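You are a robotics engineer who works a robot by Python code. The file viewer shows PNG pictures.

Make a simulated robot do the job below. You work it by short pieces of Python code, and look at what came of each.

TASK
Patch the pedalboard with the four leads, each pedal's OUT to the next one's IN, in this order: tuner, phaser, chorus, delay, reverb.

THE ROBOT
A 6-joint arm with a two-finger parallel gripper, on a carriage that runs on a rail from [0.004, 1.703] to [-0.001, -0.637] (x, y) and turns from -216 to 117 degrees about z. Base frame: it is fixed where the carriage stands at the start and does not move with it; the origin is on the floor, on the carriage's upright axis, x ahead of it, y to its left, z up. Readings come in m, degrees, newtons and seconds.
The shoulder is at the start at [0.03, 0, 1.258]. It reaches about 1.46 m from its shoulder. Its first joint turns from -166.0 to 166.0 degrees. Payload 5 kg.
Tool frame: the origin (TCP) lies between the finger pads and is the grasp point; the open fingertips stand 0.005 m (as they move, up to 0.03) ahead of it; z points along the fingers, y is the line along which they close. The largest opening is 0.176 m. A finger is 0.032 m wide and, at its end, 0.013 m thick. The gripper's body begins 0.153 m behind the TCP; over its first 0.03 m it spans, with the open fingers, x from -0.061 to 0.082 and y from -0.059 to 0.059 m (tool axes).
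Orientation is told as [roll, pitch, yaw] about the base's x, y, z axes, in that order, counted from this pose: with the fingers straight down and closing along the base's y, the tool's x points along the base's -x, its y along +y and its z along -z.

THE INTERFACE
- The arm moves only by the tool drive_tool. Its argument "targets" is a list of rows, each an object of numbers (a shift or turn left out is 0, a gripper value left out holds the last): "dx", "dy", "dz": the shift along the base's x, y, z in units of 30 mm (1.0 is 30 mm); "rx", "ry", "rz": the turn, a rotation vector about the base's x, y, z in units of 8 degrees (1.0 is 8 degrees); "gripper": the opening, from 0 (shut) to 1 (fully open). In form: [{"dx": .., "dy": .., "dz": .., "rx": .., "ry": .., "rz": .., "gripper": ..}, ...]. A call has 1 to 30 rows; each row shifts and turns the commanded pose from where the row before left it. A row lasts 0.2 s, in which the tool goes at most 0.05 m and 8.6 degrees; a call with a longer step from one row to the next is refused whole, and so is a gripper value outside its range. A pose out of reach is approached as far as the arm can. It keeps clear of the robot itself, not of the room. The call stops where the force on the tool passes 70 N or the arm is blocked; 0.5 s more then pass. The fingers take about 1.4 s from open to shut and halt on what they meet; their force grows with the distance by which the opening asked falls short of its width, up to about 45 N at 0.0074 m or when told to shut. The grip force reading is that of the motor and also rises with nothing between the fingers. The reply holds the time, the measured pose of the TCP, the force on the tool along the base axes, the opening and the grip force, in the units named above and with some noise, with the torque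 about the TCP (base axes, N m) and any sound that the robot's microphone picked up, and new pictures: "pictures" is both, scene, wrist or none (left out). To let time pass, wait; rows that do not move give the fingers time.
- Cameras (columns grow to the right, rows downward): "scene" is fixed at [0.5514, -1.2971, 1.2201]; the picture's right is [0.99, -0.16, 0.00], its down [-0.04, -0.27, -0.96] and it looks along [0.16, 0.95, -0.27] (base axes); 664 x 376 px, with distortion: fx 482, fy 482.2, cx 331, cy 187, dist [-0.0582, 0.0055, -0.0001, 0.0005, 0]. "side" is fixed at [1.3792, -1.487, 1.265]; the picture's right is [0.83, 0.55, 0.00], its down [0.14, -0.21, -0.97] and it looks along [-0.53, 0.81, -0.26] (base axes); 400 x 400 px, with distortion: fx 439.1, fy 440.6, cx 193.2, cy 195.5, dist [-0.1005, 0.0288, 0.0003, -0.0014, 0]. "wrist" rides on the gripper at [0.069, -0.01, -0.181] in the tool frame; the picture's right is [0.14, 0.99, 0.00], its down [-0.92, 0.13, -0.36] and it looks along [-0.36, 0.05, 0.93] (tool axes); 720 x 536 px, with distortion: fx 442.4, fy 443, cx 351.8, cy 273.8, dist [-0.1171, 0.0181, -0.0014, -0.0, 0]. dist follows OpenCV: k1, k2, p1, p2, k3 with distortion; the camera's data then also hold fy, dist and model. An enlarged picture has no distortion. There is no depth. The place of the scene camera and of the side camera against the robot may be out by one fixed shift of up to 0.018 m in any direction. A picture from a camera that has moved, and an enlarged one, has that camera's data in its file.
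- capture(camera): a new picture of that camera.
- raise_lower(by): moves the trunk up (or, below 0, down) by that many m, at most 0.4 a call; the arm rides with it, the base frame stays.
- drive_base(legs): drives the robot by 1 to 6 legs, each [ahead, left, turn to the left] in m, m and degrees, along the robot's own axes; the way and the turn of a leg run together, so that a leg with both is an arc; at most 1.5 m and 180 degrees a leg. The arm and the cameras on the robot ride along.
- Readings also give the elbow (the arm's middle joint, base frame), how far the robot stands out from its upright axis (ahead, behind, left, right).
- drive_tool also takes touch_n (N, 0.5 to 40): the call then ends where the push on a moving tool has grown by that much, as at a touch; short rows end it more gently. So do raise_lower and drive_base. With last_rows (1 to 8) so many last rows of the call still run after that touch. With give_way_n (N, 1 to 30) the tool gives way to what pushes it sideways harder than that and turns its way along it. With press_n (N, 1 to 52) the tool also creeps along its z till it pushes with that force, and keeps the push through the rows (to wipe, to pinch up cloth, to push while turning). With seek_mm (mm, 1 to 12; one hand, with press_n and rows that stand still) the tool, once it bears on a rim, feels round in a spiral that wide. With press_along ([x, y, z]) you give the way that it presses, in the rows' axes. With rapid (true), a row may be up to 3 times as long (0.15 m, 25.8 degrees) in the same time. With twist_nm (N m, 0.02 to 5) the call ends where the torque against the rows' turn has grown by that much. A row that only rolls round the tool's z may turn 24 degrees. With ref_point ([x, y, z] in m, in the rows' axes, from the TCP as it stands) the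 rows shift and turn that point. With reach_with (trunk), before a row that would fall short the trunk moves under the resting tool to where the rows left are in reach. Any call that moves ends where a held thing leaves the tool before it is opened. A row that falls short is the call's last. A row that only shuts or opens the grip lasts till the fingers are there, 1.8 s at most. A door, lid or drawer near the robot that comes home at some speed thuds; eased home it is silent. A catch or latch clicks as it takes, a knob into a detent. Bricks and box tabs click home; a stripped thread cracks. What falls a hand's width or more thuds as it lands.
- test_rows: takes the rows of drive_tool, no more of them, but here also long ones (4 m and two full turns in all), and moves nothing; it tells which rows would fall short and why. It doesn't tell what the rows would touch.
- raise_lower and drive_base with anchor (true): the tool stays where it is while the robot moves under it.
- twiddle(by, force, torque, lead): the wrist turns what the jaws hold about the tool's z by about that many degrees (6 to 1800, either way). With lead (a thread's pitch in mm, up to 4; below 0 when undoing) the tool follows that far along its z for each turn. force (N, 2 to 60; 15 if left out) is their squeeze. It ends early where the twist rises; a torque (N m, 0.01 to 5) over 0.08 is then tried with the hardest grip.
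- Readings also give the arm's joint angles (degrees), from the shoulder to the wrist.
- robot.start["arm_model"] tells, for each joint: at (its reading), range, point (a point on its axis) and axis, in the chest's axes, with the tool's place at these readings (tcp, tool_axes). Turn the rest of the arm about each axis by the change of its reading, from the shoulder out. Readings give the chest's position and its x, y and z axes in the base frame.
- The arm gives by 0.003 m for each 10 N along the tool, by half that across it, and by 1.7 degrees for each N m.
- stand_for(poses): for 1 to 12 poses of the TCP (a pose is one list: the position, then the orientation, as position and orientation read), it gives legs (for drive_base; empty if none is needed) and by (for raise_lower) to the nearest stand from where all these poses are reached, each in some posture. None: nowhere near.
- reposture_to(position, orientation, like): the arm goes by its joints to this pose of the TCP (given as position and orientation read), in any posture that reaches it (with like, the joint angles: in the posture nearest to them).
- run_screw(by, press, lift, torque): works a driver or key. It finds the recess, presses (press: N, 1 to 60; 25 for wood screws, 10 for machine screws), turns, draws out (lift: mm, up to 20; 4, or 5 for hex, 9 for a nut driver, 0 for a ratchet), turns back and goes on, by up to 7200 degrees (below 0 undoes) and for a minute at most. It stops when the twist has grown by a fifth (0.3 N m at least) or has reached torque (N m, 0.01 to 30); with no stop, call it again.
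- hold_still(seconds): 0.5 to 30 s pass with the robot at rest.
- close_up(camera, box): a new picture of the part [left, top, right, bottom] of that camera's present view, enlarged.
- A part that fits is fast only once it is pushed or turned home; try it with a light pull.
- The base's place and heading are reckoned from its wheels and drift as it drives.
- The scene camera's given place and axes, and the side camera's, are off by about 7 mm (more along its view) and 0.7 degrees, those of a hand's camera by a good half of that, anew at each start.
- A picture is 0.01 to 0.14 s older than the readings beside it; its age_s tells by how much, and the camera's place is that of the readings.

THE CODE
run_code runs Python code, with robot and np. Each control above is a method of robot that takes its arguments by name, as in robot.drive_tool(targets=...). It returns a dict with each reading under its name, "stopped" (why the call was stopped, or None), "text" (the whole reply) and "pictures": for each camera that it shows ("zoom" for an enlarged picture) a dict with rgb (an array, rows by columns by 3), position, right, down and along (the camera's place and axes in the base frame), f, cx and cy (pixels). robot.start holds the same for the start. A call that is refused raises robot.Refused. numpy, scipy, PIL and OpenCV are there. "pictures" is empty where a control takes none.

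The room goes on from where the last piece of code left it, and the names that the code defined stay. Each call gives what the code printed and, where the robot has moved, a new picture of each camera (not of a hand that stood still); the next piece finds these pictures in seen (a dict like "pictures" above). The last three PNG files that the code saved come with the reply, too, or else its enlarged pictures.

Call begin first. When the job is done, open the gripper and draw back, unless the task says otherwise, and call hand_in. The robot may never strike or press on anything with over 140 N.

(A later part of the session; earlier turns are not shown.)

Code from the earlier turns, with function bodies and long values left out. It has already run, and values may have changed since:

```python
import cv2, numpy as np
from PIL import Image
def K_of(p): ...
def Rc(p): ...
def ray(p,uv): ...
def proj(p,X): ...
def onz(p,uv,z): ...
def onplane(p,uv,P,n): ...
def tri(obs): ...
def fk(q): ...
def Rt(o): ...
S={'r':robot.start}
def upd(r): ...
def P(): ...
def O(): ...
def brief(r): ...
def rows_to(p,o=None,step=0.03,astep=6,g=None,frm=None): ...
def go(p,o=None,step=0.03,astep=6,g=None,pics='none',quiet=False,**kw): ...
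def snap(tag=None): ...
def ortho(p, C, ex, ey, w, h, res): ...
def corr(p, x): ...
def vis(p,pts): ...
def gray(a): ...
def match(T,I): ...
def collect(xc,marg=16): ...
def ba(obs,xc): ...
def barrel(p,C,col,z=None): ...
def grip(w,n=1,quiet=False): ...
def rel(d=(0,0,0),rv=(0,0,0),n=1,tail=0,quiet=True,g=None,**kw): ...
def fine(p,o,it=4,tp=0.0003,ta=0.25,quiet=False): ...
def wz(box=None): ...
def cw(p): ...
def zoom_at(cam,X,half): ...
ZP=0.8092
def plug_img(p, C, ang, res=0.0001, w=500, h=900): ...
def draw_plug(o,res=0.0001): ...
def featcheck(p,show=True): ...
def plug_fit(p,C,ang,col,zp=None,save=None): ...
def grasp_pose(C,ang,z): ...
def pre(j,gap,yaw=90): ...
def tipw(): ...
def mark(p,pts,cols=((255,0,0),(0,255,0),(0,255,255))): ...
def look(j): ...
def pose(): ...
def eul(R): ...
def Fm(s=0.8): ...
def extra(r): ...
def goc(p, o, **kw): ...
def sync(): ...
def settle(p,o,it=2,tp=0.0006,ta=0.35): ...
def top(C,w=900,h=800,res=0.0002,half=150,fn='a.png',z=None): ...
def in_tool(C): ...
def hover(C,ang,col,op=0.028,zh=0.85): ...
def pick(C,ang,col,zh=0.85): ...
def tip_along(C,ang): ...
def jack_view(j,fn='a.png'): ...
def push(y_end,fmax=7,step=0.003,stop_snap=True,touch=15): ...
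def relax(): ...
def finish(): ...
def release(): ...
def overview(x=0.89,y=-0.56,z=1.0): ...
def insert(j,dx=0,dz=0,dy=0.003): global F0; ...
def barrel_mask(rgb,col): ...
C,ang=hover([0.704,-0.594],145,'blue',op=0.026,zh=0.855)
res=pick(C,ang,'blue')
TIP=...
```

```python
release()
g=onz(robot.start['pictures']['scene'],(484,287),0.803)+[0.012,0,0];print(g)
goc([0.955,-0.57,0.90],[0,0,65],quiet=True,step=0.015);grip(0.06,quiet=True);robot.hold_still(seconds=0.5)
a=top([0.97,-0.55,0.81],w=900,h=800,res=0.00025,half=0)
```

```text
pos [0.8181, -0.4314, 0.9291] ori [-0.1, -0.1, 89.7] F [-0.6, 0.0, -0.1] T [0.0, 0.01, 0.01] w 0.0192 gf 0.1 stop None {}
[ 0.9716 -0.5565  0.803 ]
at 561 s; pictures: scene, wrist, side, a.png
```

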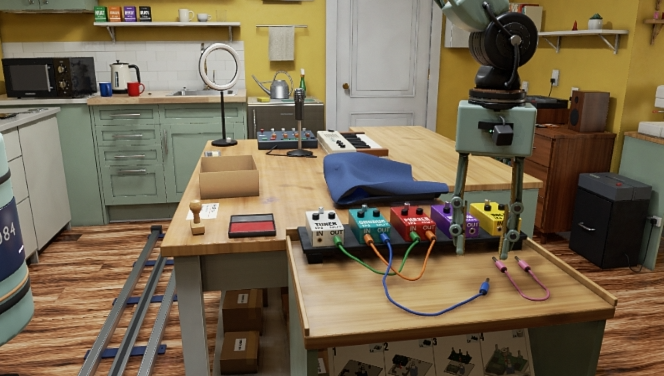

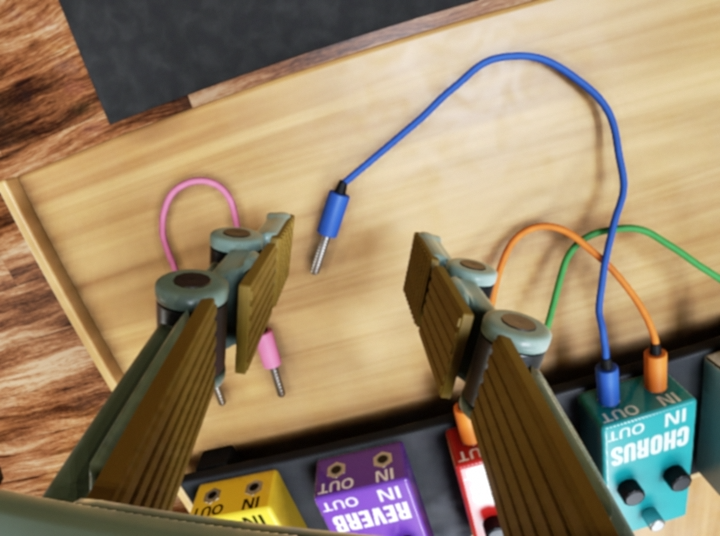

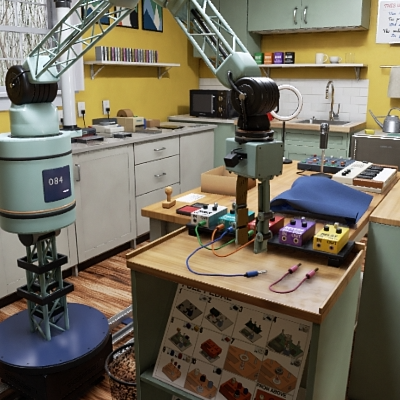

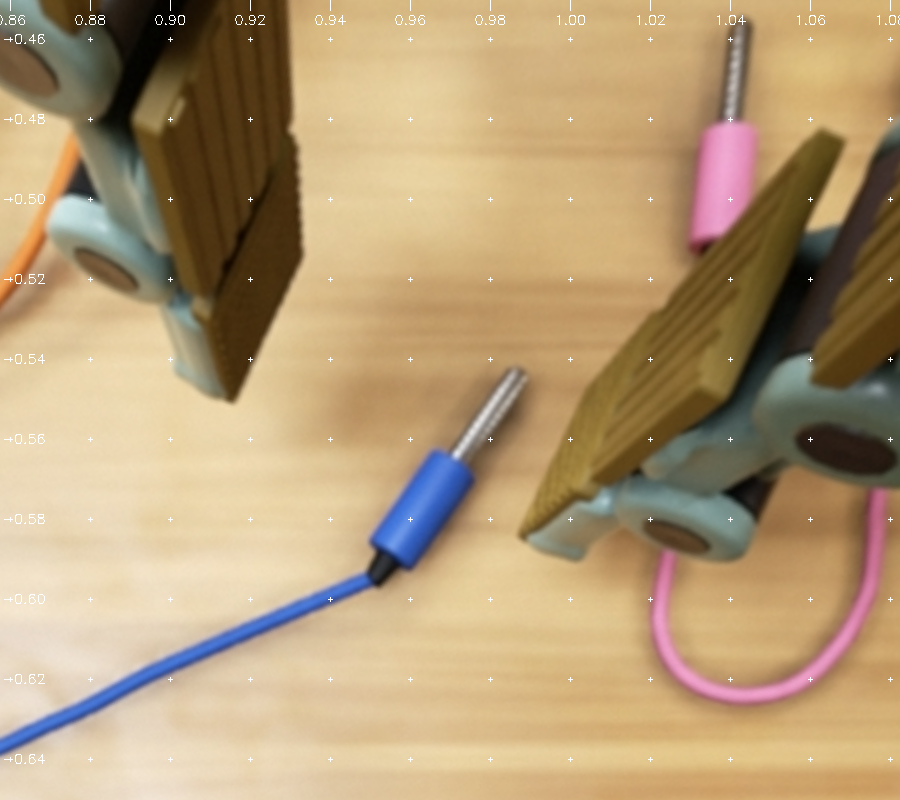

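```python
C,ang=hover([0.963,-0.577],56,'blue',op=0.026,zh=0.855)
assert abs(ang-56)<4
res=pick(C,ang,'blue')
if res:
    TIP=np.array([-tip_along(*res),0.0014,0.0212]);print(TIP)
    p,R=pose();go(p+[0.0,0.005,0.03],step=0.005)
    go([1.0,-0.52,0.89],[0,0,75],step=0.006,astep=3)
    go([1.076,-0.485,0.888],[0,0,90],step=0.006,astep=3)
    go(pre('delI',0.012),[0,0,90],step=0.003,touch_n=5)
    go(pre('delI',0.006),[0,0,90],step=0.003,touch_n=5)
    b=zoom_at('scene',[0.98,-0.53,0.82],120);Image.fromarray(b['rgb']).save('c.png')
    err=jack_view('delI')
```

```text
plug [ 0.9635 -0.5772  0.8092] 55.1 size [13.0063 29.2876]
settle [-0.0048 -1.5762 -0.0983] [ 0.0751 -0.0805 54.942 ]
pos [0.9593, -0.5841, 0.8328] ori [0.2, 0.0, 55.0] F [-0.1, 0.0, 0.7] T [0.02, 0.04, 0.01] w 0.0262 gf 0.1 stop None {}
plug [ 0.9623 -0.5758  0.8092] 54.5 size [12.8879 29.3809]
in tool [-0.007   0.001   0.0227]
down [ 0.9594 -0.5814  0.8277] stopped in row 9: the force on the tool changed by as much as was asked; the commanded pose now lies on the row's line, as far along as the tool got
pos [0.9592, -0.5823, 0.829] ori [0.1, -0.1, 55.0] F [0.9, -0.8, -0.7] T [0.02, 0.0, 0.02] w 0.0136 gf 44.7 stop None {}
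[-0.11 -0.21  0.77]
gripped at [ 0.9594 -0.5814  0.8276] [ 0.1107 -0.074  54.9918]
[-0.0492  0.0014  0.0212]
pos [0.9576, -0.5775, 0.8598] ori [0.1, -0.1, 55.0] F [0.3, 1.4, 0.1] T [-0.03, 0.02, -0.02] w 0.0136 gf 44.6 stop None {}
pos [1.0, -0.5213, 0.8928] ori [-0.2, 0.2, 75.3] F [0.7, -0.1, -0.5] T [-0.07, 0.13, 0.0] w 0.0136 gf 44.8 stop None {}
pos [1.0752, -0.4857, 0.8909] ori [-0.2, -0.1, 89.8] F [-0.4, -0.6, -0.9] T [-0.03, 0.07, 0.01] w 0.0136 gf 44.7 stop None {}
pos [1.0751, -0.4763, 0.8769] ori [-0.4, -0.1, 89.8] F [0.4, 0.2, -0.6] T [0.02, -0.03, -0.04] w 0.0136 gf 44.6 stop None {}
pos [1.0756, -0.469, 0.876] ori [-0.4, -0.1, 89.8] F [0.0, 0.0, 0.1] T [-0.04, 0.05, -0.01] w 0.0136 gf 44.8 stop None {}
pose [ 1.0753 -0.4696  0.8763] [-0.4001 -0.171  89.8397] jack app-model [0.3457 0.5207 0.    ] tip-jack [-1.0263 -7.5211  2.7724]
at 583 s; pictures: scene, wrist, side, b.png, c.png, a.png
```

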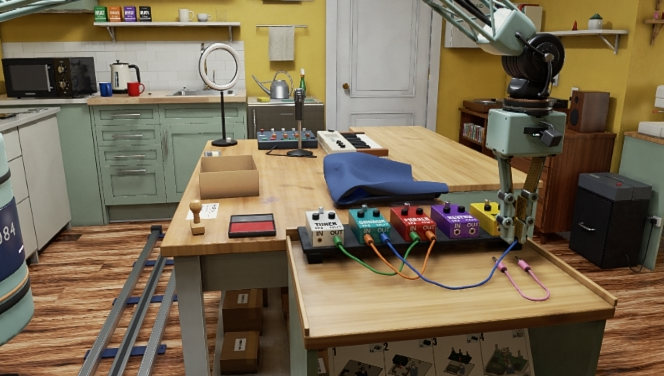

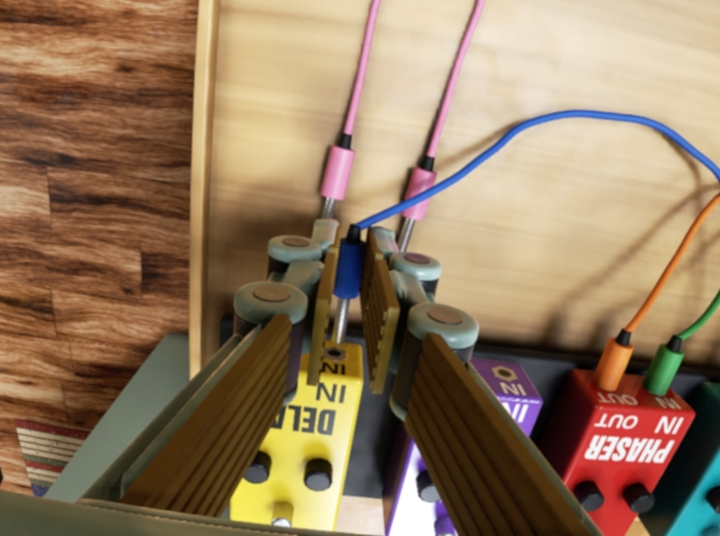

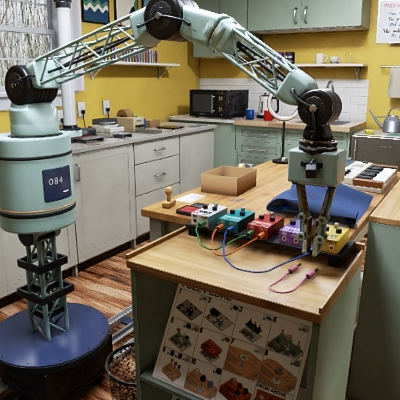

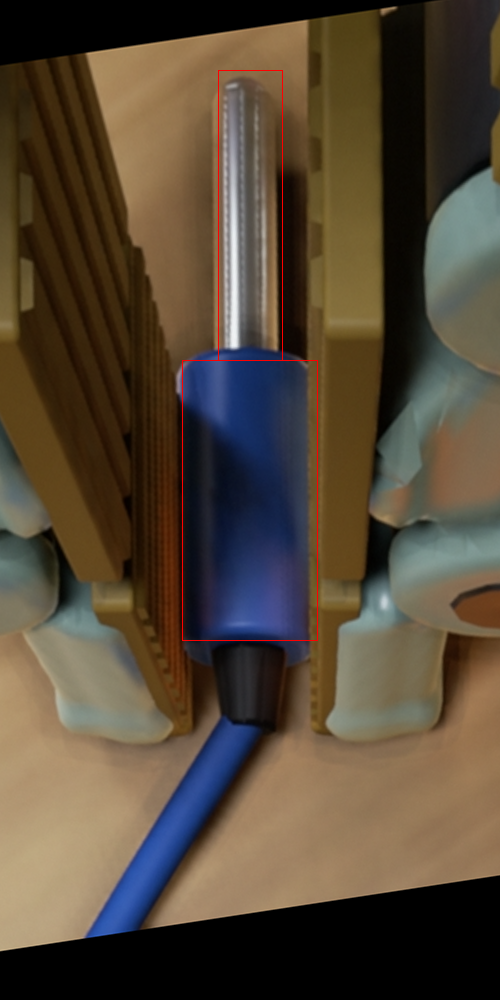

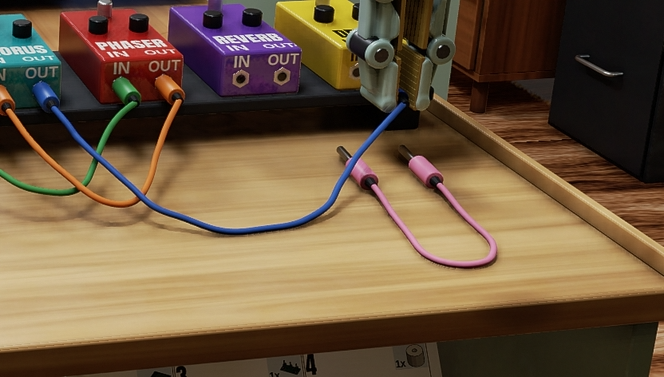

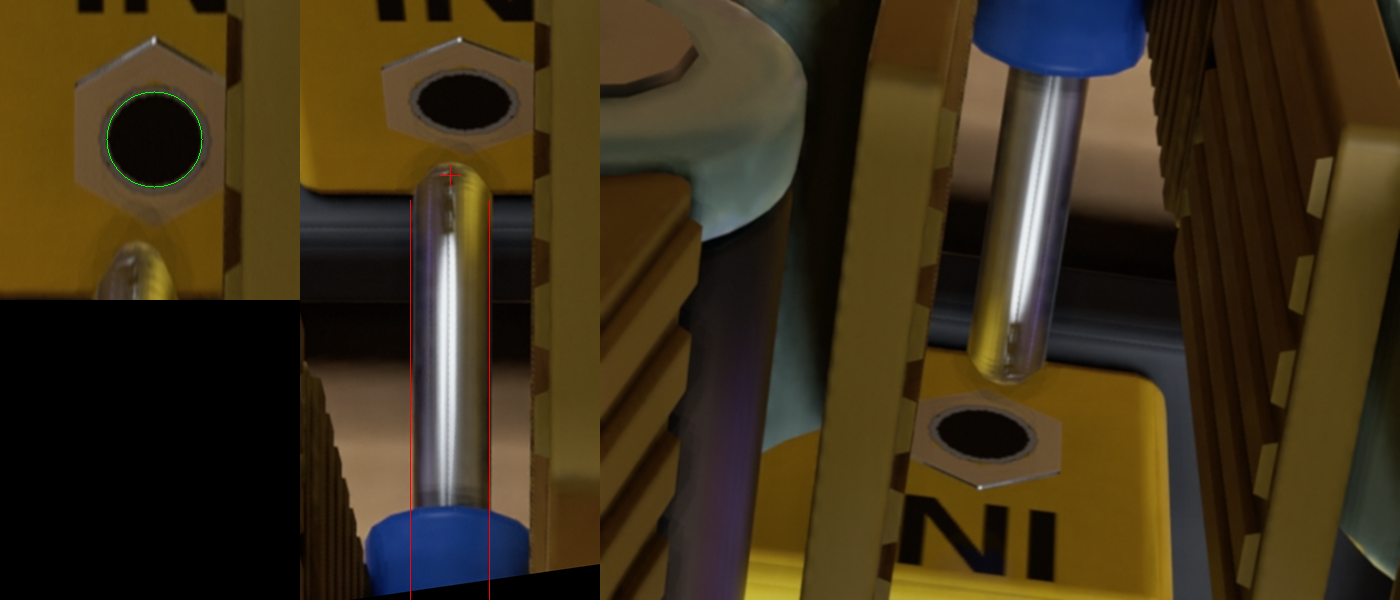

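```python
rel((0.0009,0.001,-0.0027),n=2,tail=2)
err=jack_view('delI',fn='d.png');print(P())
if abs(err[0])<0.0013 and abs(err[2])<0.0016:
    ok=insert('delI',dx=-err[0]*0.7,dz=-err[2]*0.4,dy=0.002)
    a,b,c=look('delI')
```

```text
pose [ 1.0762 -0.4701  0.8736] [-0.4933 -0.111  89.8344] jack app-model [ 0.183  -0.9663  0.    ] tip-jack [ 0.0641 -6.5276  0.0976]
[ 1.0769 -0.4699  0.875 ]
[ 1.0749 -0.4639  0.873 ] [-0.38 -0.04  0.22] [0.01, 0.02, 0.0] []
[ 1.0772 -0.4615  0.8734] [ 0.05 -0.07  0.14] [0.0, 0.05, 0.03] []
[ 1.0771 -0.4582  0.8735] [ 0.22 -0.16  0.1 ] [0.03, 0.03, -0.01] []
[ 1.0761 -0.4548  0.8736] [-0.14  0.07 -0.05] [-0.02, 0.03, -0.03] []
[ 1.0757 -0.4518  0.874 ] [-0.2  -0.87 -0.04] [-0.03, 0.01, -0.01] []
[ 1.076  -0.4496  0.8734] [-1.31 -3.91  0.5 ] [-0.09, 0.02, 0.05] []
[ 1.0754 -0.4469  0.8729] [ 0.52 -2.88  0.03] [-0.06, 0.0, -0.05] []
[ 1.0756 -0.4443  0.8738] [ 0.9  -3.62  0.08] [-0.05, 0.0, -0.05] []
[ 1.0753 -0.4431  0.874 ] [-0.87 -7.78  0.38] [-0.18, 0.05, 0.07] []
[ 1.0759 -0.4422  0.873 ] [  0.3  -12.55   0.12] [-0.28, 0.01, 0.0] []
[ 1.0756 -0.4378  0.873 ] [ 0.29 -8.46 -0.11] [-0.18, 0.02, -0.02] []
[ 1.0759 -0.4335  0.8734] [ 0.31 -8.68 -0.13] [-0.18, -0.03, -0.03] []
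[ 1.0766 -0.4326  0.8739] [  0.21 -10.8    0.15] [-0.22, 0.04, -0.04] ['heard: snap']
snap True
seat [ 1.0766 -0.4326  0.8739] [  0.17 -14.67   0.  ] []
pull [ 1.0768 -0.4326  0.8735] [0.94 5.52 0.04] []
reseat [ 1.0765 -0.4315  0.8732] [-0.41 -3.15  0.54] []
relaxed [ 0.13 -1.12  0.07] [ 1.0765 -0.4315  0.8731]
at 626 s; pictures: scene, wrist, side, a.png, b.png, c.png
```

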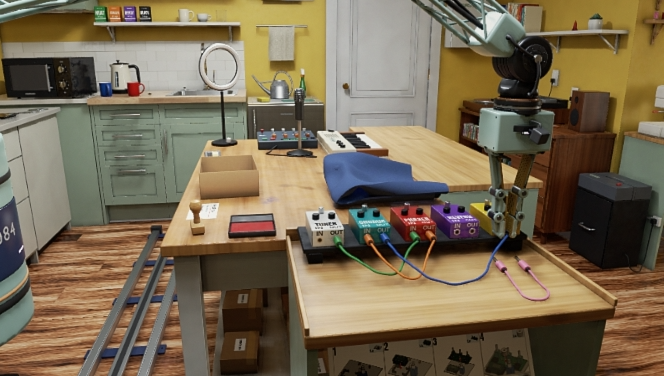

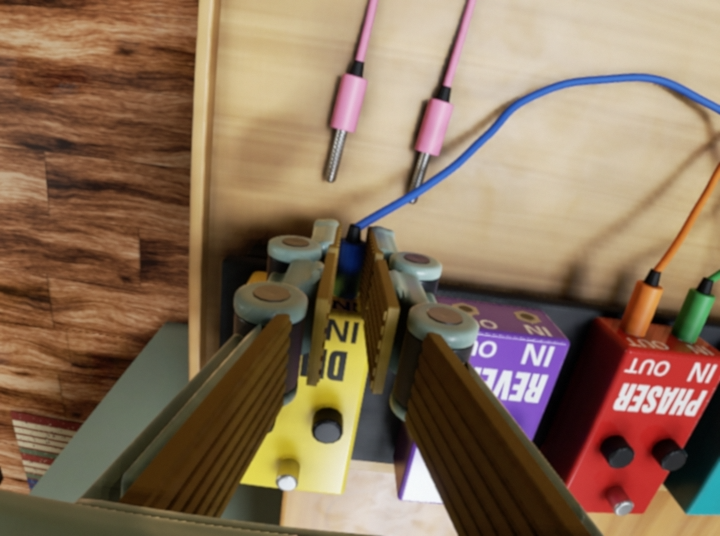

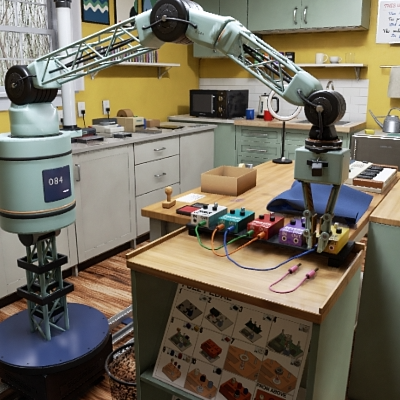

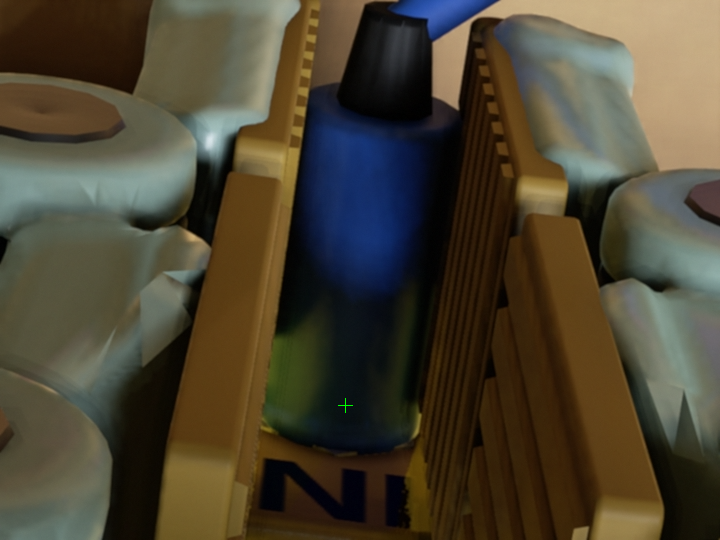

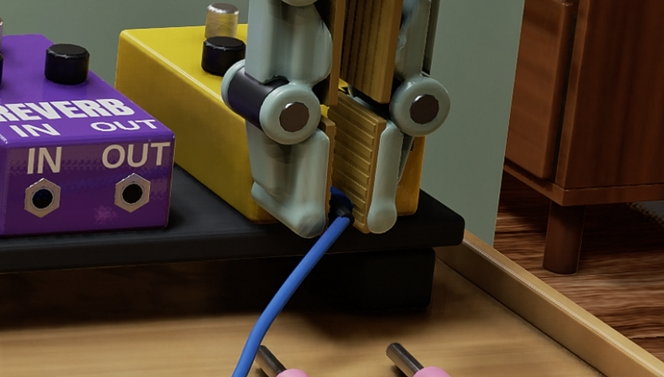

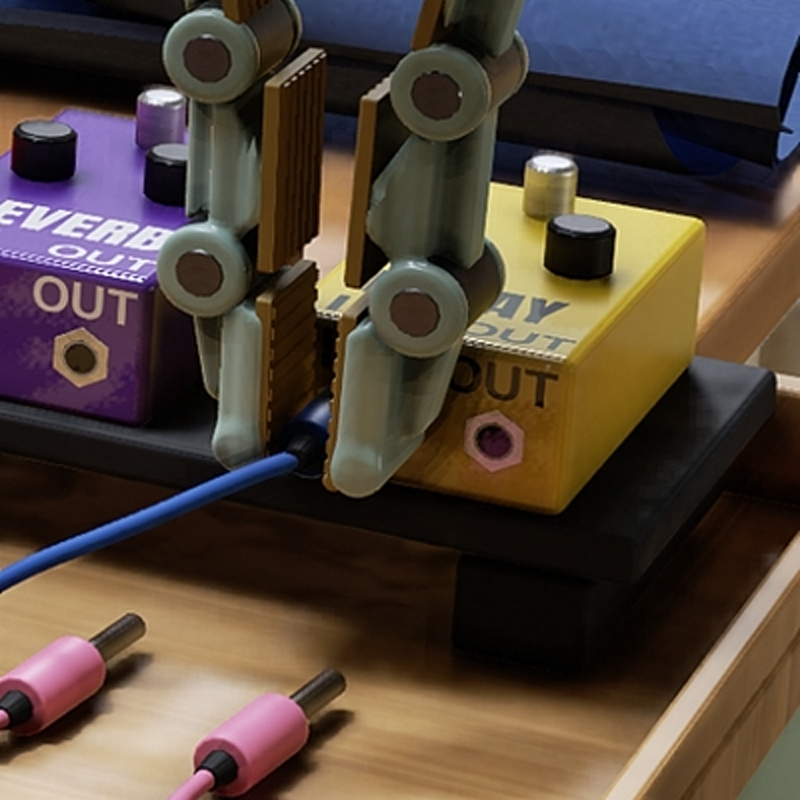

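```python
release();overview(x=1.04,y=-0.53,z=0.97)
top([1.03,-0.53,0.81],w=1000,h=900,res=0.00025,half=0);print(S['r']['joint angles'])
```

```text
pos [1.0758, -0.434, 0.9284] ori [-0.5, 0.0, 90.0] F [0.4, 0.5, 0.1] T [0.0, 0.0, 0.02] w 0.0193 gf 0.1 stop None {}
[3.3, 61.8, 0.0, 61.5, 0.3, 56.7, -93.6]
at 633 s; pictures: scene, wrist, side, b.png, a.png
```

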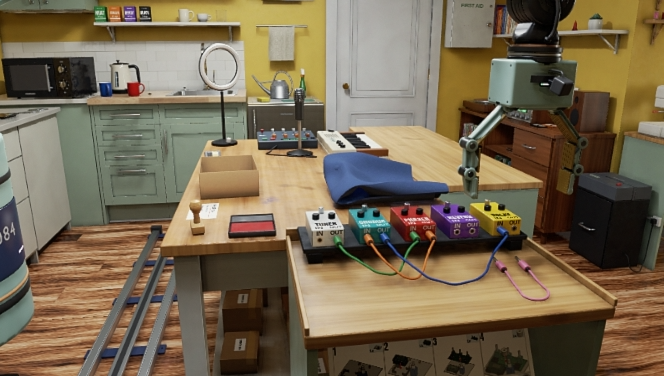

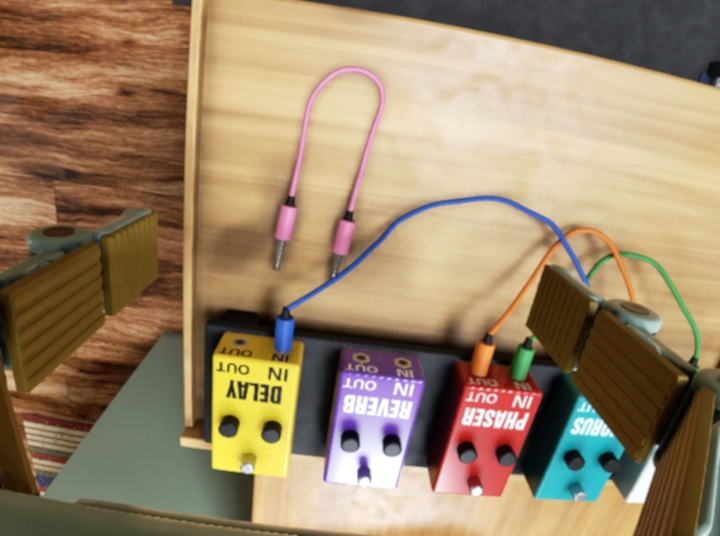

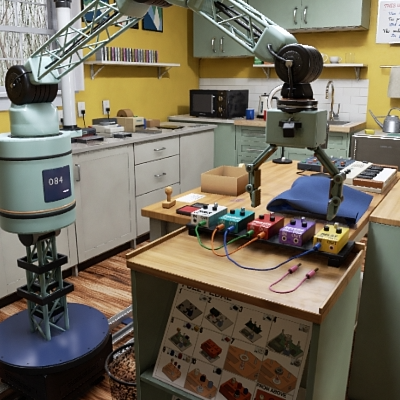

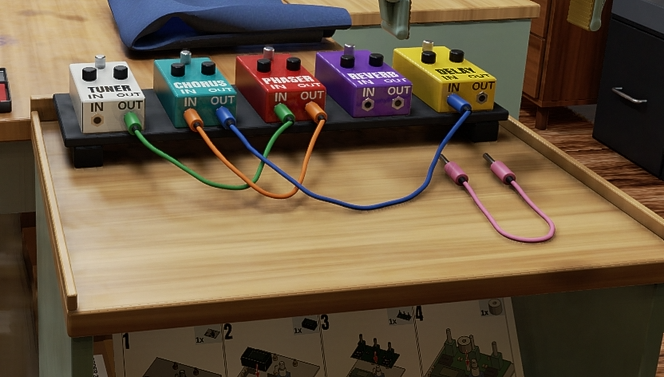

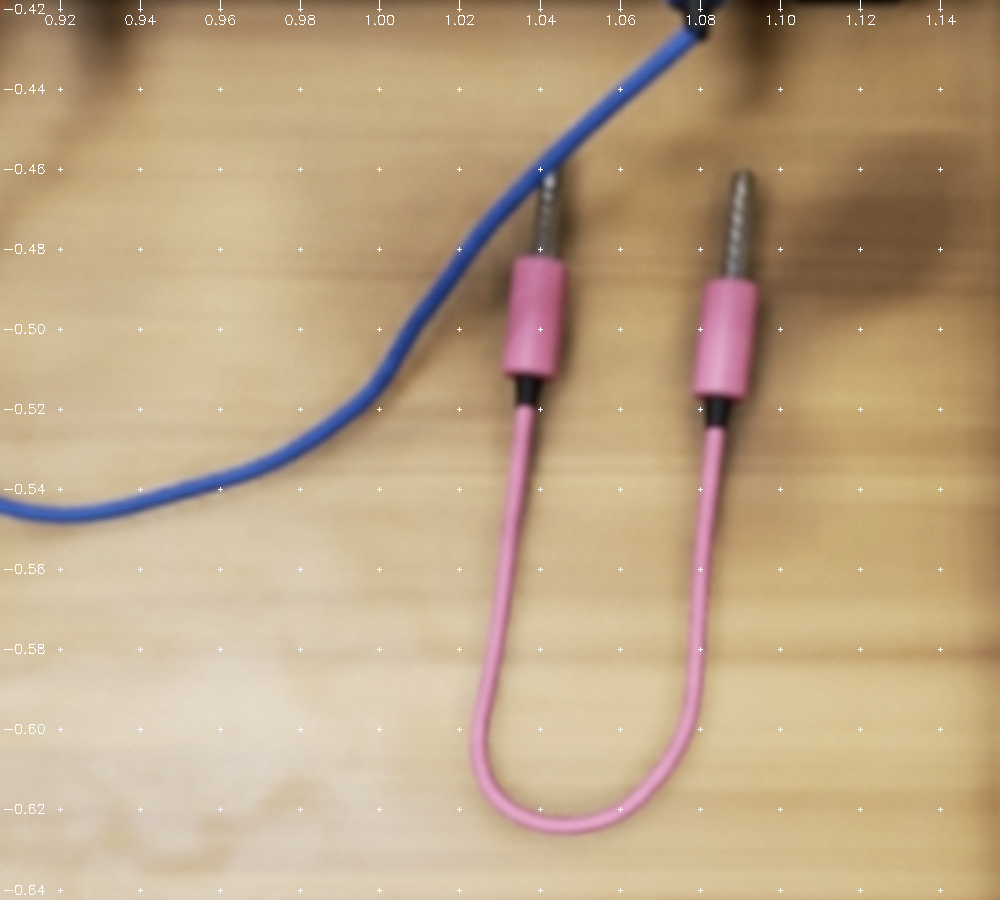

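```python
grip(0.018,quiet=True)
goc([1.0335,-0.548,0.85],[0,0,84],step=0.015);settle([1.0335,-0.548,0.85],[0,0,84],it=1)
a=top([1.0335,-0.54,0.81],w=600,h=700,fn='b.png',z=0.806)
o=ortho(a,[1.0335,-0.548,0.806],[1,0,0],[0,-1,0],200,40,0.0001);m=barrel_mask(o,'pink');xs=np.nonzero(m)[1];cx=1.0335+(xs.mean()-99.5)*0.0001;print(cx,m.sum())
assert abs(cx-1.0335)<0.004
go([cx+0.0005,-0.548,0.834],step=0.005,touch_n=6)
r=rel((0,0,-0.008),n=9,touch_n=4);print(pose()[0],r['stopped'])
rel((0,0,0.0007),tail=1)
grip(0.008,quiet=True);grip(0.0,2)
rel((0,0,0.003),n=2)
rel((0.002,-0.036,0),n=12,tail=1,quiet=False)
rel((0,0,-0.002),n=2);grip(0.016,2,quiet=True);rel((0,0,0.035),n=4,tail=1)
grip(0.06,quiet=True);robot.hold_still(seconds=0.5)
top([1.04,-0.56,0.81],w=1000,h=900,res=0.00025,half=0)
```

```text
pos [1.0342, -0.5481, 0.8509] ori [0.0, -0.3, 84.3] F [-0.4, 0.2, 0.6] T [0.0, -0.02, 0.0] w 0.0178 gf 0.1 stop None {}
settle [-0.8936  0.0956 -0.7615] [ 0.1269  0.2473 83.7928]
1.0310897902869758 1812
pos [1.0322, -0.5482, 0.833] ori [0.0, 0.2, 83.7] F [0.2, 1.1, -1.1] T [-0.01, 0.02, 0.0] w 0.0178 gf 0.0 stop None {}
[ 1.032  -0.5488  0.8279] stopped in row 7: the force on the tool changed by as much as was asked; the commanded pose now lies on the row's line, as far along as the tool got
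pos [1.0332, -0.5497, 0.8297] ori [-0.1, 0.2, 83.7] F [0.6, 0.6, 2.4] T [-0.06, 0.06, -0.02] w 0.0024 gf 44.0 stop None {}
pos [1.0347, -0.5848, 0.8309] ori [0.0, 0.1, 83.7] F [0.3, 0.4, -0.3] T [0.01, -0.02, -0.01] w 0.0024 gf 44.3 stop None {}
at 650 s; pictures: scene, wrist, side, b.png, a.png
```

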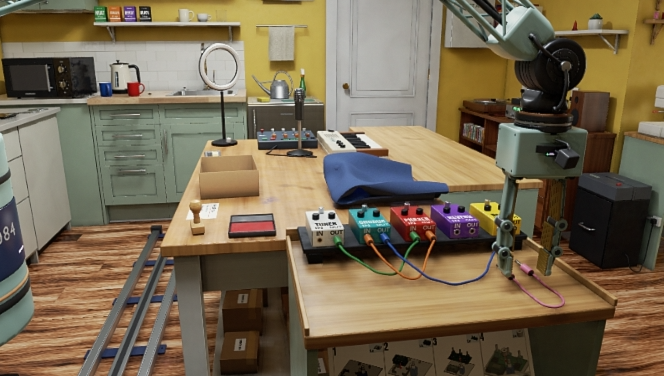

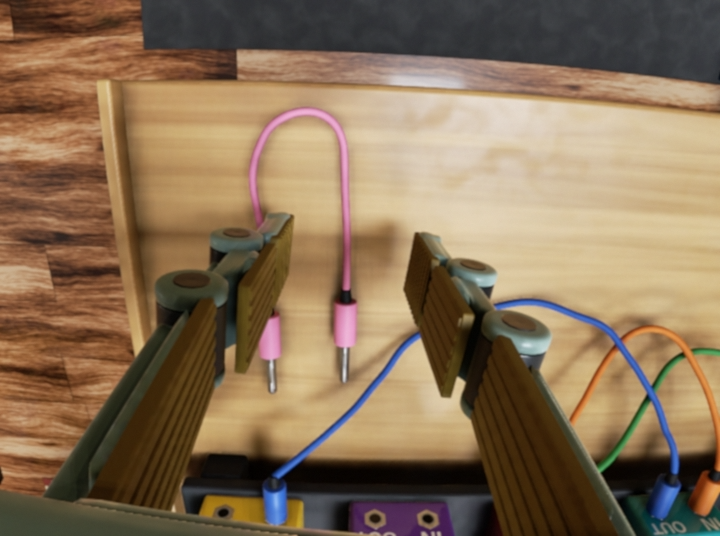

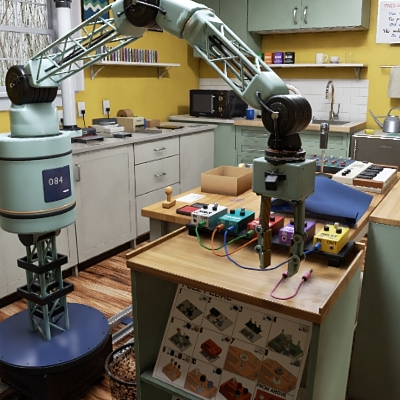

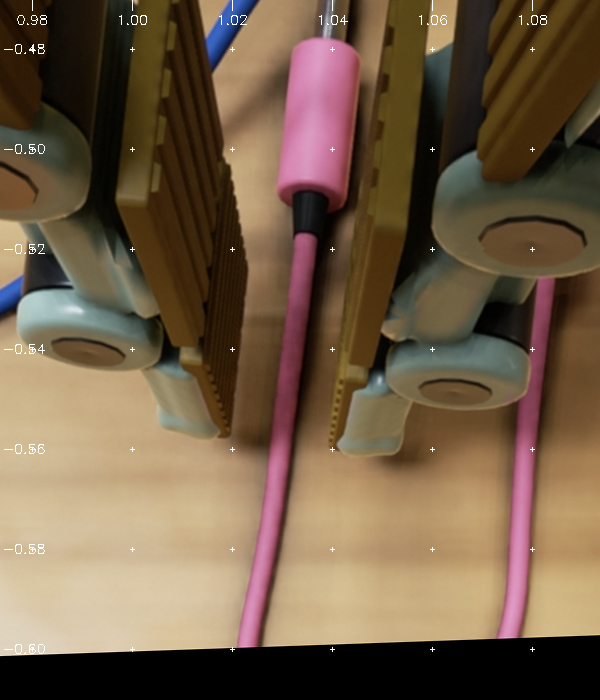

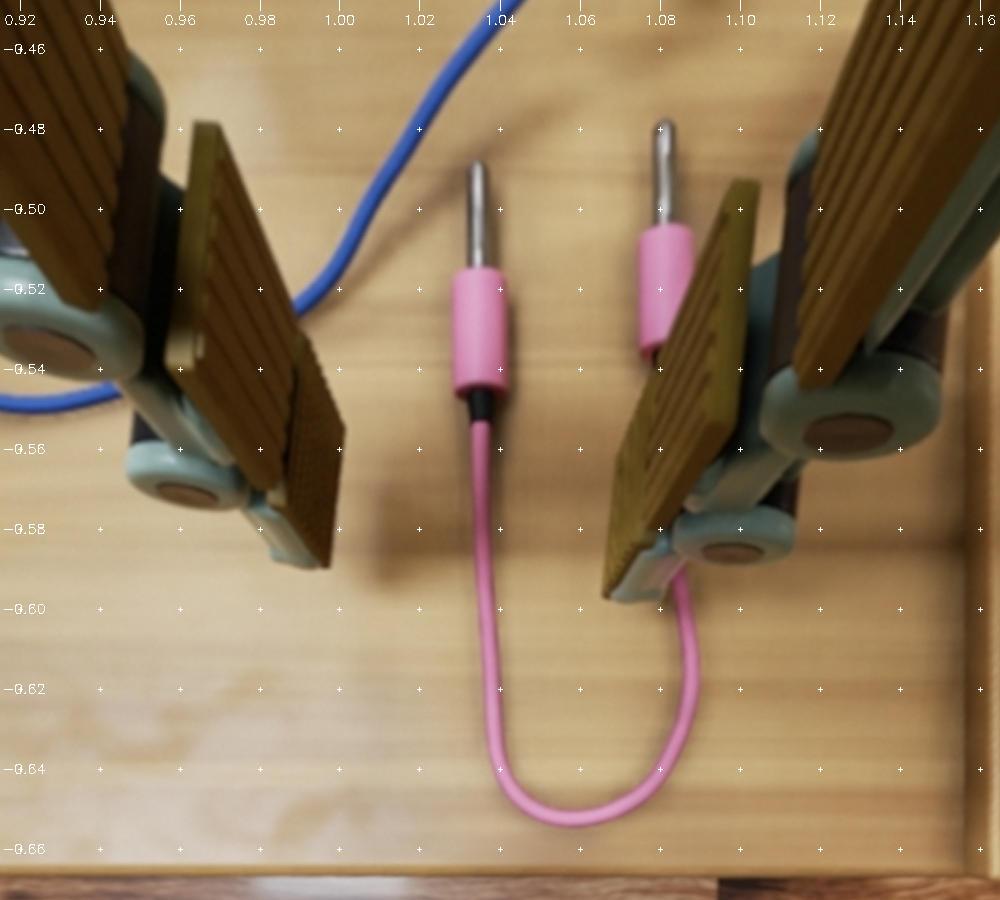

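```python
BACK=0.007
C,ang=hover([1.035,-0.530],90,'pink',op=0.023,zh=0.858)
assert abs(ang-90)<4
res=pick(C,ang,'pink',zh=0.855)
if res:
    TIP=np.array([-tip_along(*res),0.0014,0.0212]);print(TIP)
    p,R=pose();go(p+[0.0,-0.008,0.004],step=0.003)
    go(p+[0,-0.008,0.052],step=0.005)
    go([1.0,-0.51,0.886],[0,0,75],step=0.004,astep=2)
    go([0.977,-0.475,0.880],[0,0,75],step=0.004,astep=2,touch_n=6)
    b=zoom_at('scene',[1.0,-0.53,0.82],100);Image.fromarray(b['rgb']).save('c.png')
    go(pre('revI',0.008),[0,0,90],step=0.002,astep=1.5,touch_n=6)
    err=jack_view('revI')
```

```text
plug [ 1.0361 -0.5284  0.8092] 90.6 size [12.5431 28.8044]
settle [-0.3423 -0.0277  1.1725] [-0.0938  0.0901 90.6374]
pos [1.0366, -0.5352, 0.8351] ori [0.0, 0.1, 90.5] F [1.0, -0.2, -0.4] T [0.03, -0.02, 0.0] w 0.0224 gf 0.1 stop None {}
plug [ 1.0339 -0.5296  0.8092] 90.1 size [12.5289 28.8474]
in tool [-0.0068  0.0019  0.0254]
down [ 1.035  -0.5349  0.8288] None
pos [1.0342, -0.5348, 0.8278] ori [0.0, 0.0, 90.5] F [-0.2, 0.4, 0.4] T [0.01, 0.02, 0.02] w 0.0136 gf 39.2 stop None {}
[ 0.2  -0.06  0.29]
gripped at [ 1.0353 -0.5359  0.8281] [ 0.0092  0.0576 90.5611]
[-0.0493  0.0014  0.0212]
pos [1.0342, -0.5444, 0.8323] ori [-0.1, 0.0, 90.5] F [0.5, -0.3, 0.3] T [0.04, 0.01, 0.02] w 0.0136 gf 38.9 stop None {}
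pos [1.0344, -0.5458, 0.8796] ori [0.0, 0.0, 90.5] F [-0.4, -0.3, -0.7] T [0.01, 0.01, -0.06] w 0.0136 gf 39.2 stop None {}
pos [0.9994, -0.5102, 0.8867] ori [0.5, -0.1, 75.3] F [0.4, 0.1, 0.1] T [0.03, -0.03, 0.01] w 0.0136 gf 39.0 stop None {}
pos [0.9768, -0.4747, 0.8802] ori [-0.2, -0.1, 74.9] F [-0.7, 0.2, 0.4] T [-0.03, -0.07, -0.01] w 0.0136 gf 39.1 stop None {}
pos [0.9774, -0.4706, 0.8733] ori [0.0, -0.3, 90.2] F [-0.6, 0.7, 0.0] T [0.0, 0.01, -0.03] w 0.0136 gf 39.8 stop None {}
pose [ 0.9788 -0.4693  0.8741] [-0.0377 -0.1443 90.0852] jack app-model [0.3915 1.5542 0.    ] tip-jack [-0.9474 -8.3713  0.8591]
at 673 s; pictures: scene, wrist, side, b.png, c.png, a.png
```

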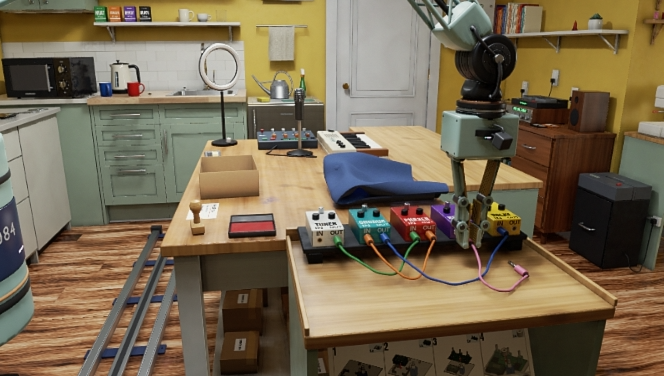

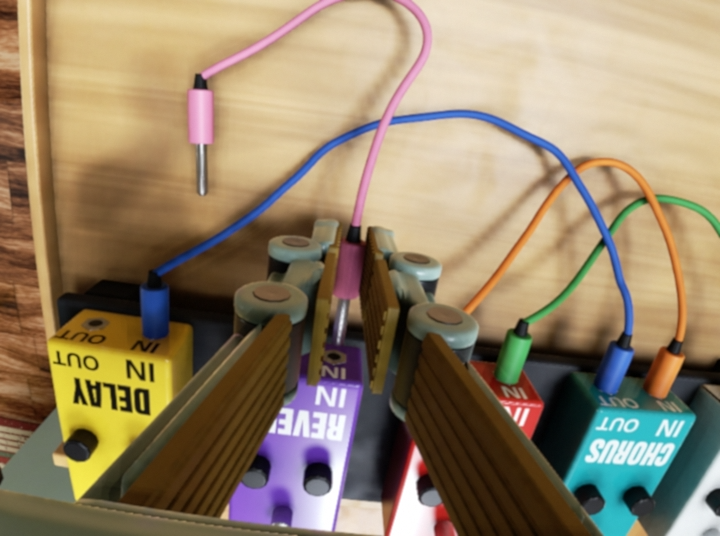

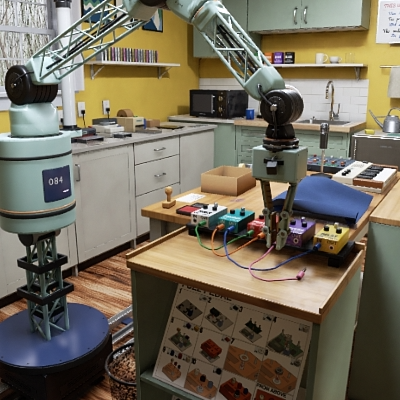

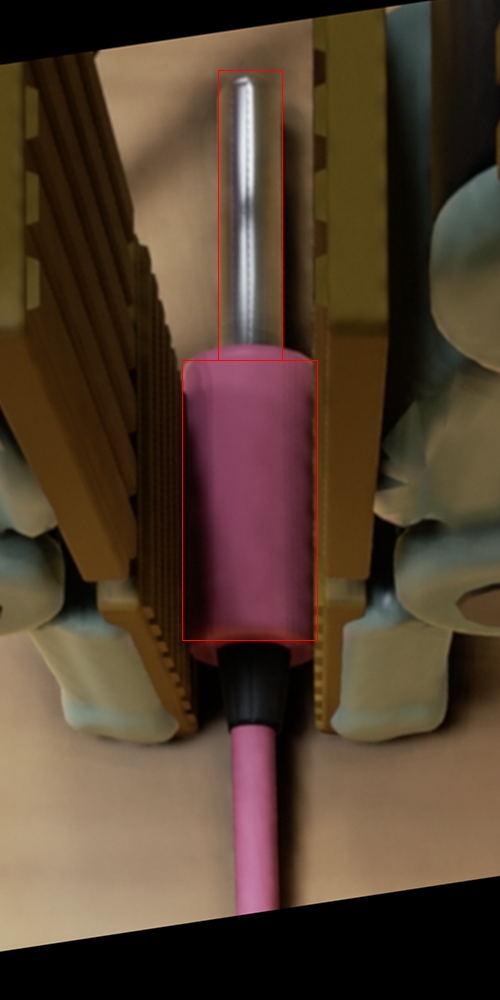

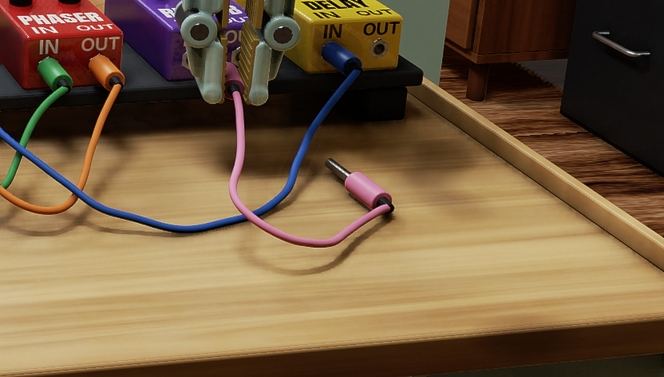

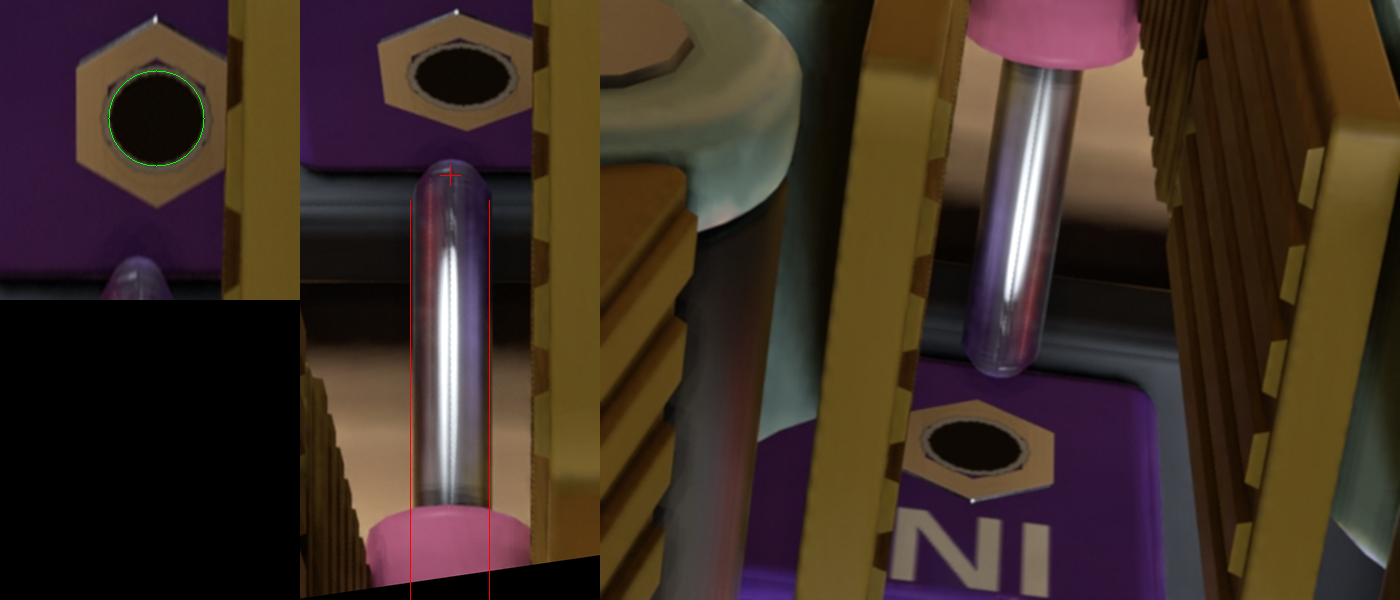

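```python
ok=insert('revI',dx=0.0008,dz=-0.0003,dy=0.003)
a,b,c=look('revI');brief(S['r'])
```

```text
[ 0.9802 -0.4641  0.8737] [-0.36 -0.14 -0.2 ] [-0.02, -0.02, -0.04] []
[ 0.9793 -0.461   0.8732] [-0.07  0.11  0.2 ] [-0.01, 0.01, -0.02] []
[ 0.9794 -0.4578  0.872 ] [-0.23 -0.21 -1.89] [-0.09, -0.03, 0.03] []
[ 0.9789 -0.454   0.8733] [-1.72 -0.42  0.09] [0.0, 0.02, 0.05] []
[ 0.9796 -0.4528  0.8729] [ 0.71 -1.14 -1.81] [-0.12, -0.01, -0.03] []
[ 0.9796 -0.4524  0.8723] [-0.46 -1.2  -0.24] [-0.04, -0.01, 0.01] []
[ 0.9797 -0.4518  0.8723] [-0.86 -2.14  0.17] [-0.04, 0.03, 0.01] []
[ 0.979  -0.4485  0.8726] [-0.79 -2.98  0.52] [-0.04, 0.03, 0.03] []
[ 0.9799 -0.4455  0.8721] [ 0.5  -2.93  0.28] [-0.05, -0.01, -0.06] []
[ 0.979  -0.4433  0.8716] [ 1.65 -5.98  0.43] [-0.12, -0.05, -0.07] []
[ 0.9789 -0.4434  0.874 ] [ 1.2  -9.89 -0.1 ] [-0.23, -0.05, -0.05] []
[ 0.979  -0.4373  0.8734] [ 0.36 -8.29 -0.16] [-0.14, -0.01, -0.03] []
[ 0.9801 -0.4354  0.8719] [ 0.27 -9.13 -0.06] [-0.17, 0.0, -0.01] []
[ 0.9786 -0.4335  0.8721] [-1.24 -9.13 -1.51] [-0.22, 0.03, 0.05] ['heard: snap']
snap True
seat [ 0.9785 -0.4333  0.8721] [ -1.28 -10.42   0.47] []
seat [ 0.9787 -0.4312  0.8721] [ -0.2  -13.89   0.26] []
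seat [ 0.9787 -0.4312  0.8721] [  0.14 -14.43   0.16] []
pull [ 0.9786 -0.4311  0.8721] [ 0.14  2.68 -2.75] []
reseat [ 0.9785 -0.4313  0.8724] [-1.44 -6.36 -2.38] []
relaxed [-0.53 -1.37 -0.01] [ 0.979  -0.4309  0.8727]
pos [0.9787, -0.432, 0.8733] ori [0.0, -0.1, 90.2] F [-1.5, -1.0, 0.1] T [-0.06, -0.02, 0.01] w 0.0136 gf 38.3 stop None {}
at 718 s; pictures: scene, wrist, side, a.png, b.png, c.png
```

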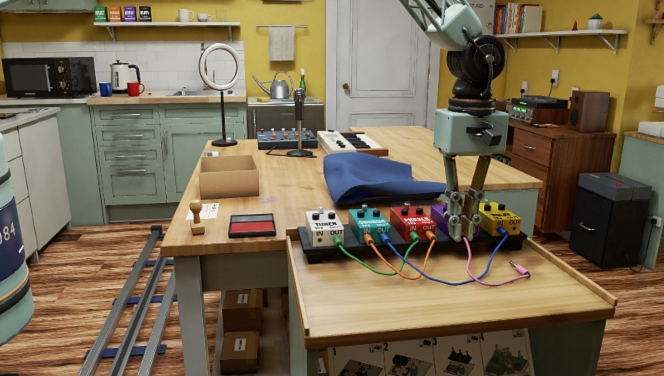

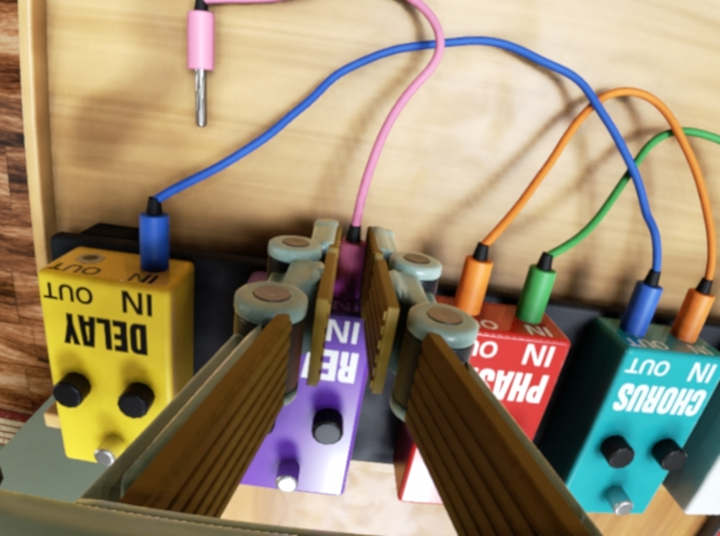

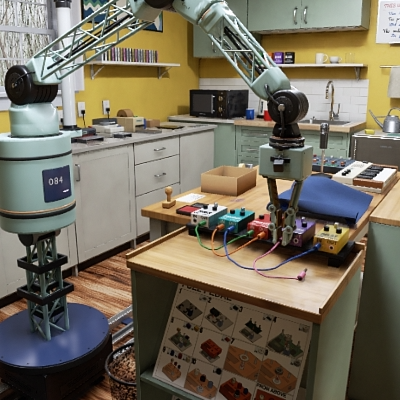

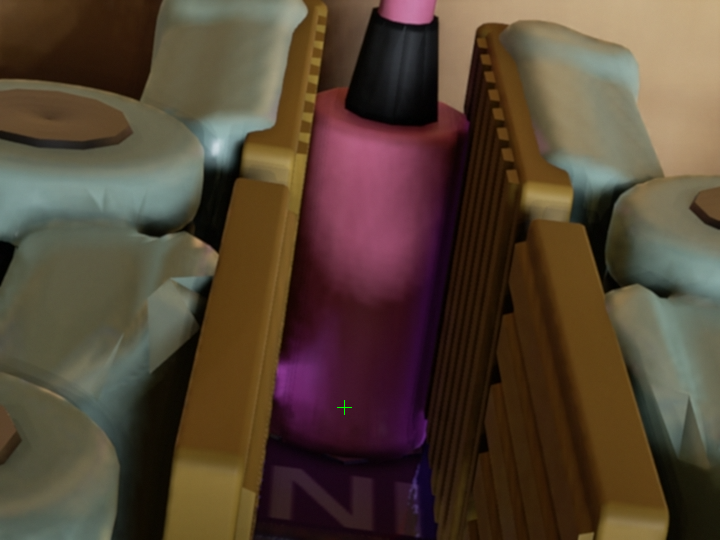

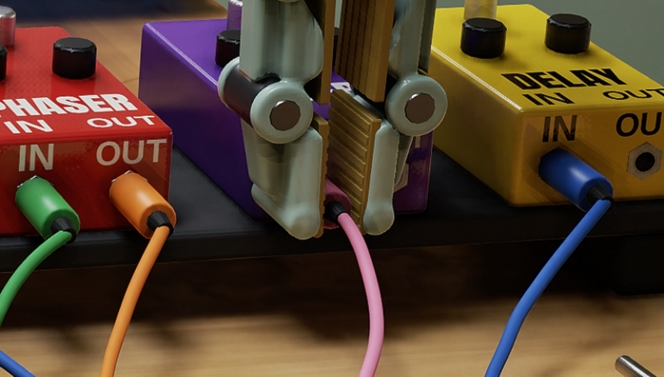

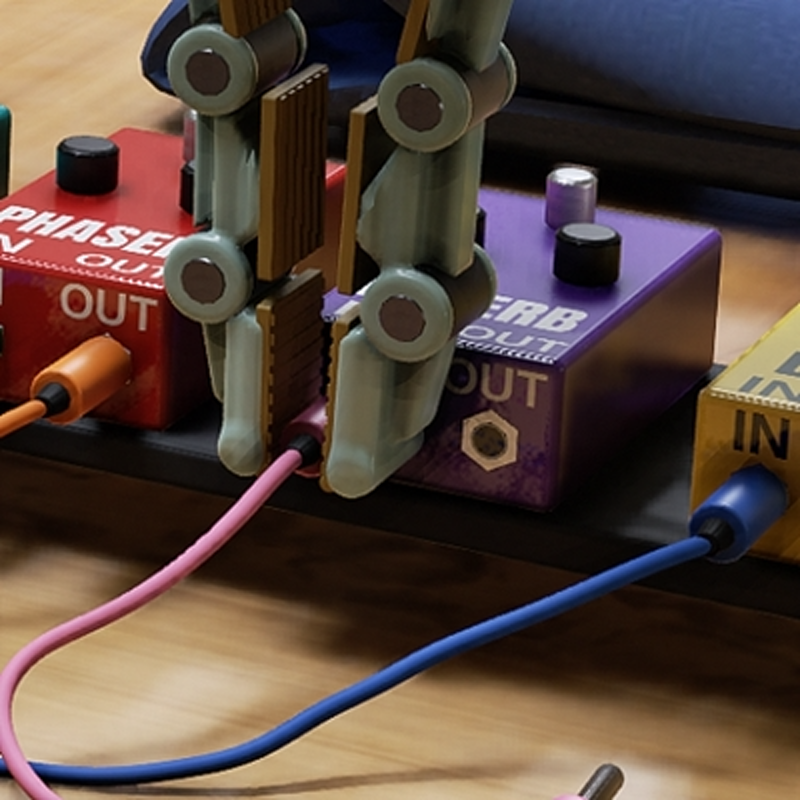

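```python
g=onz(cw(seen['wrist']),(201,39),ZP);print(g)
release()
goc([g[0],g[1]-0.005,0.895],[0,0,92],quiet=True,step=0.015)
BACK=0.0
C,ang=hover(g,92,'pink',op=0.024,zh=0.858)
```

```text
[ 1.0688 -0.5231  0.8092]
pos [0.9793, -0.4329, 0.926] ori [-0.1, -0.1, 90.2] F [0.1, -0.1, 0.9] T [0.01, 0.02, -0.01] w 0.0194 gf 0.1 stop None {}
plug [ 1.0688 -0.521   0.8092] 92.4 size [12.8682 29.102 ]
at 725 s; pictures: scene, wrist, side, b.png, a.png
```

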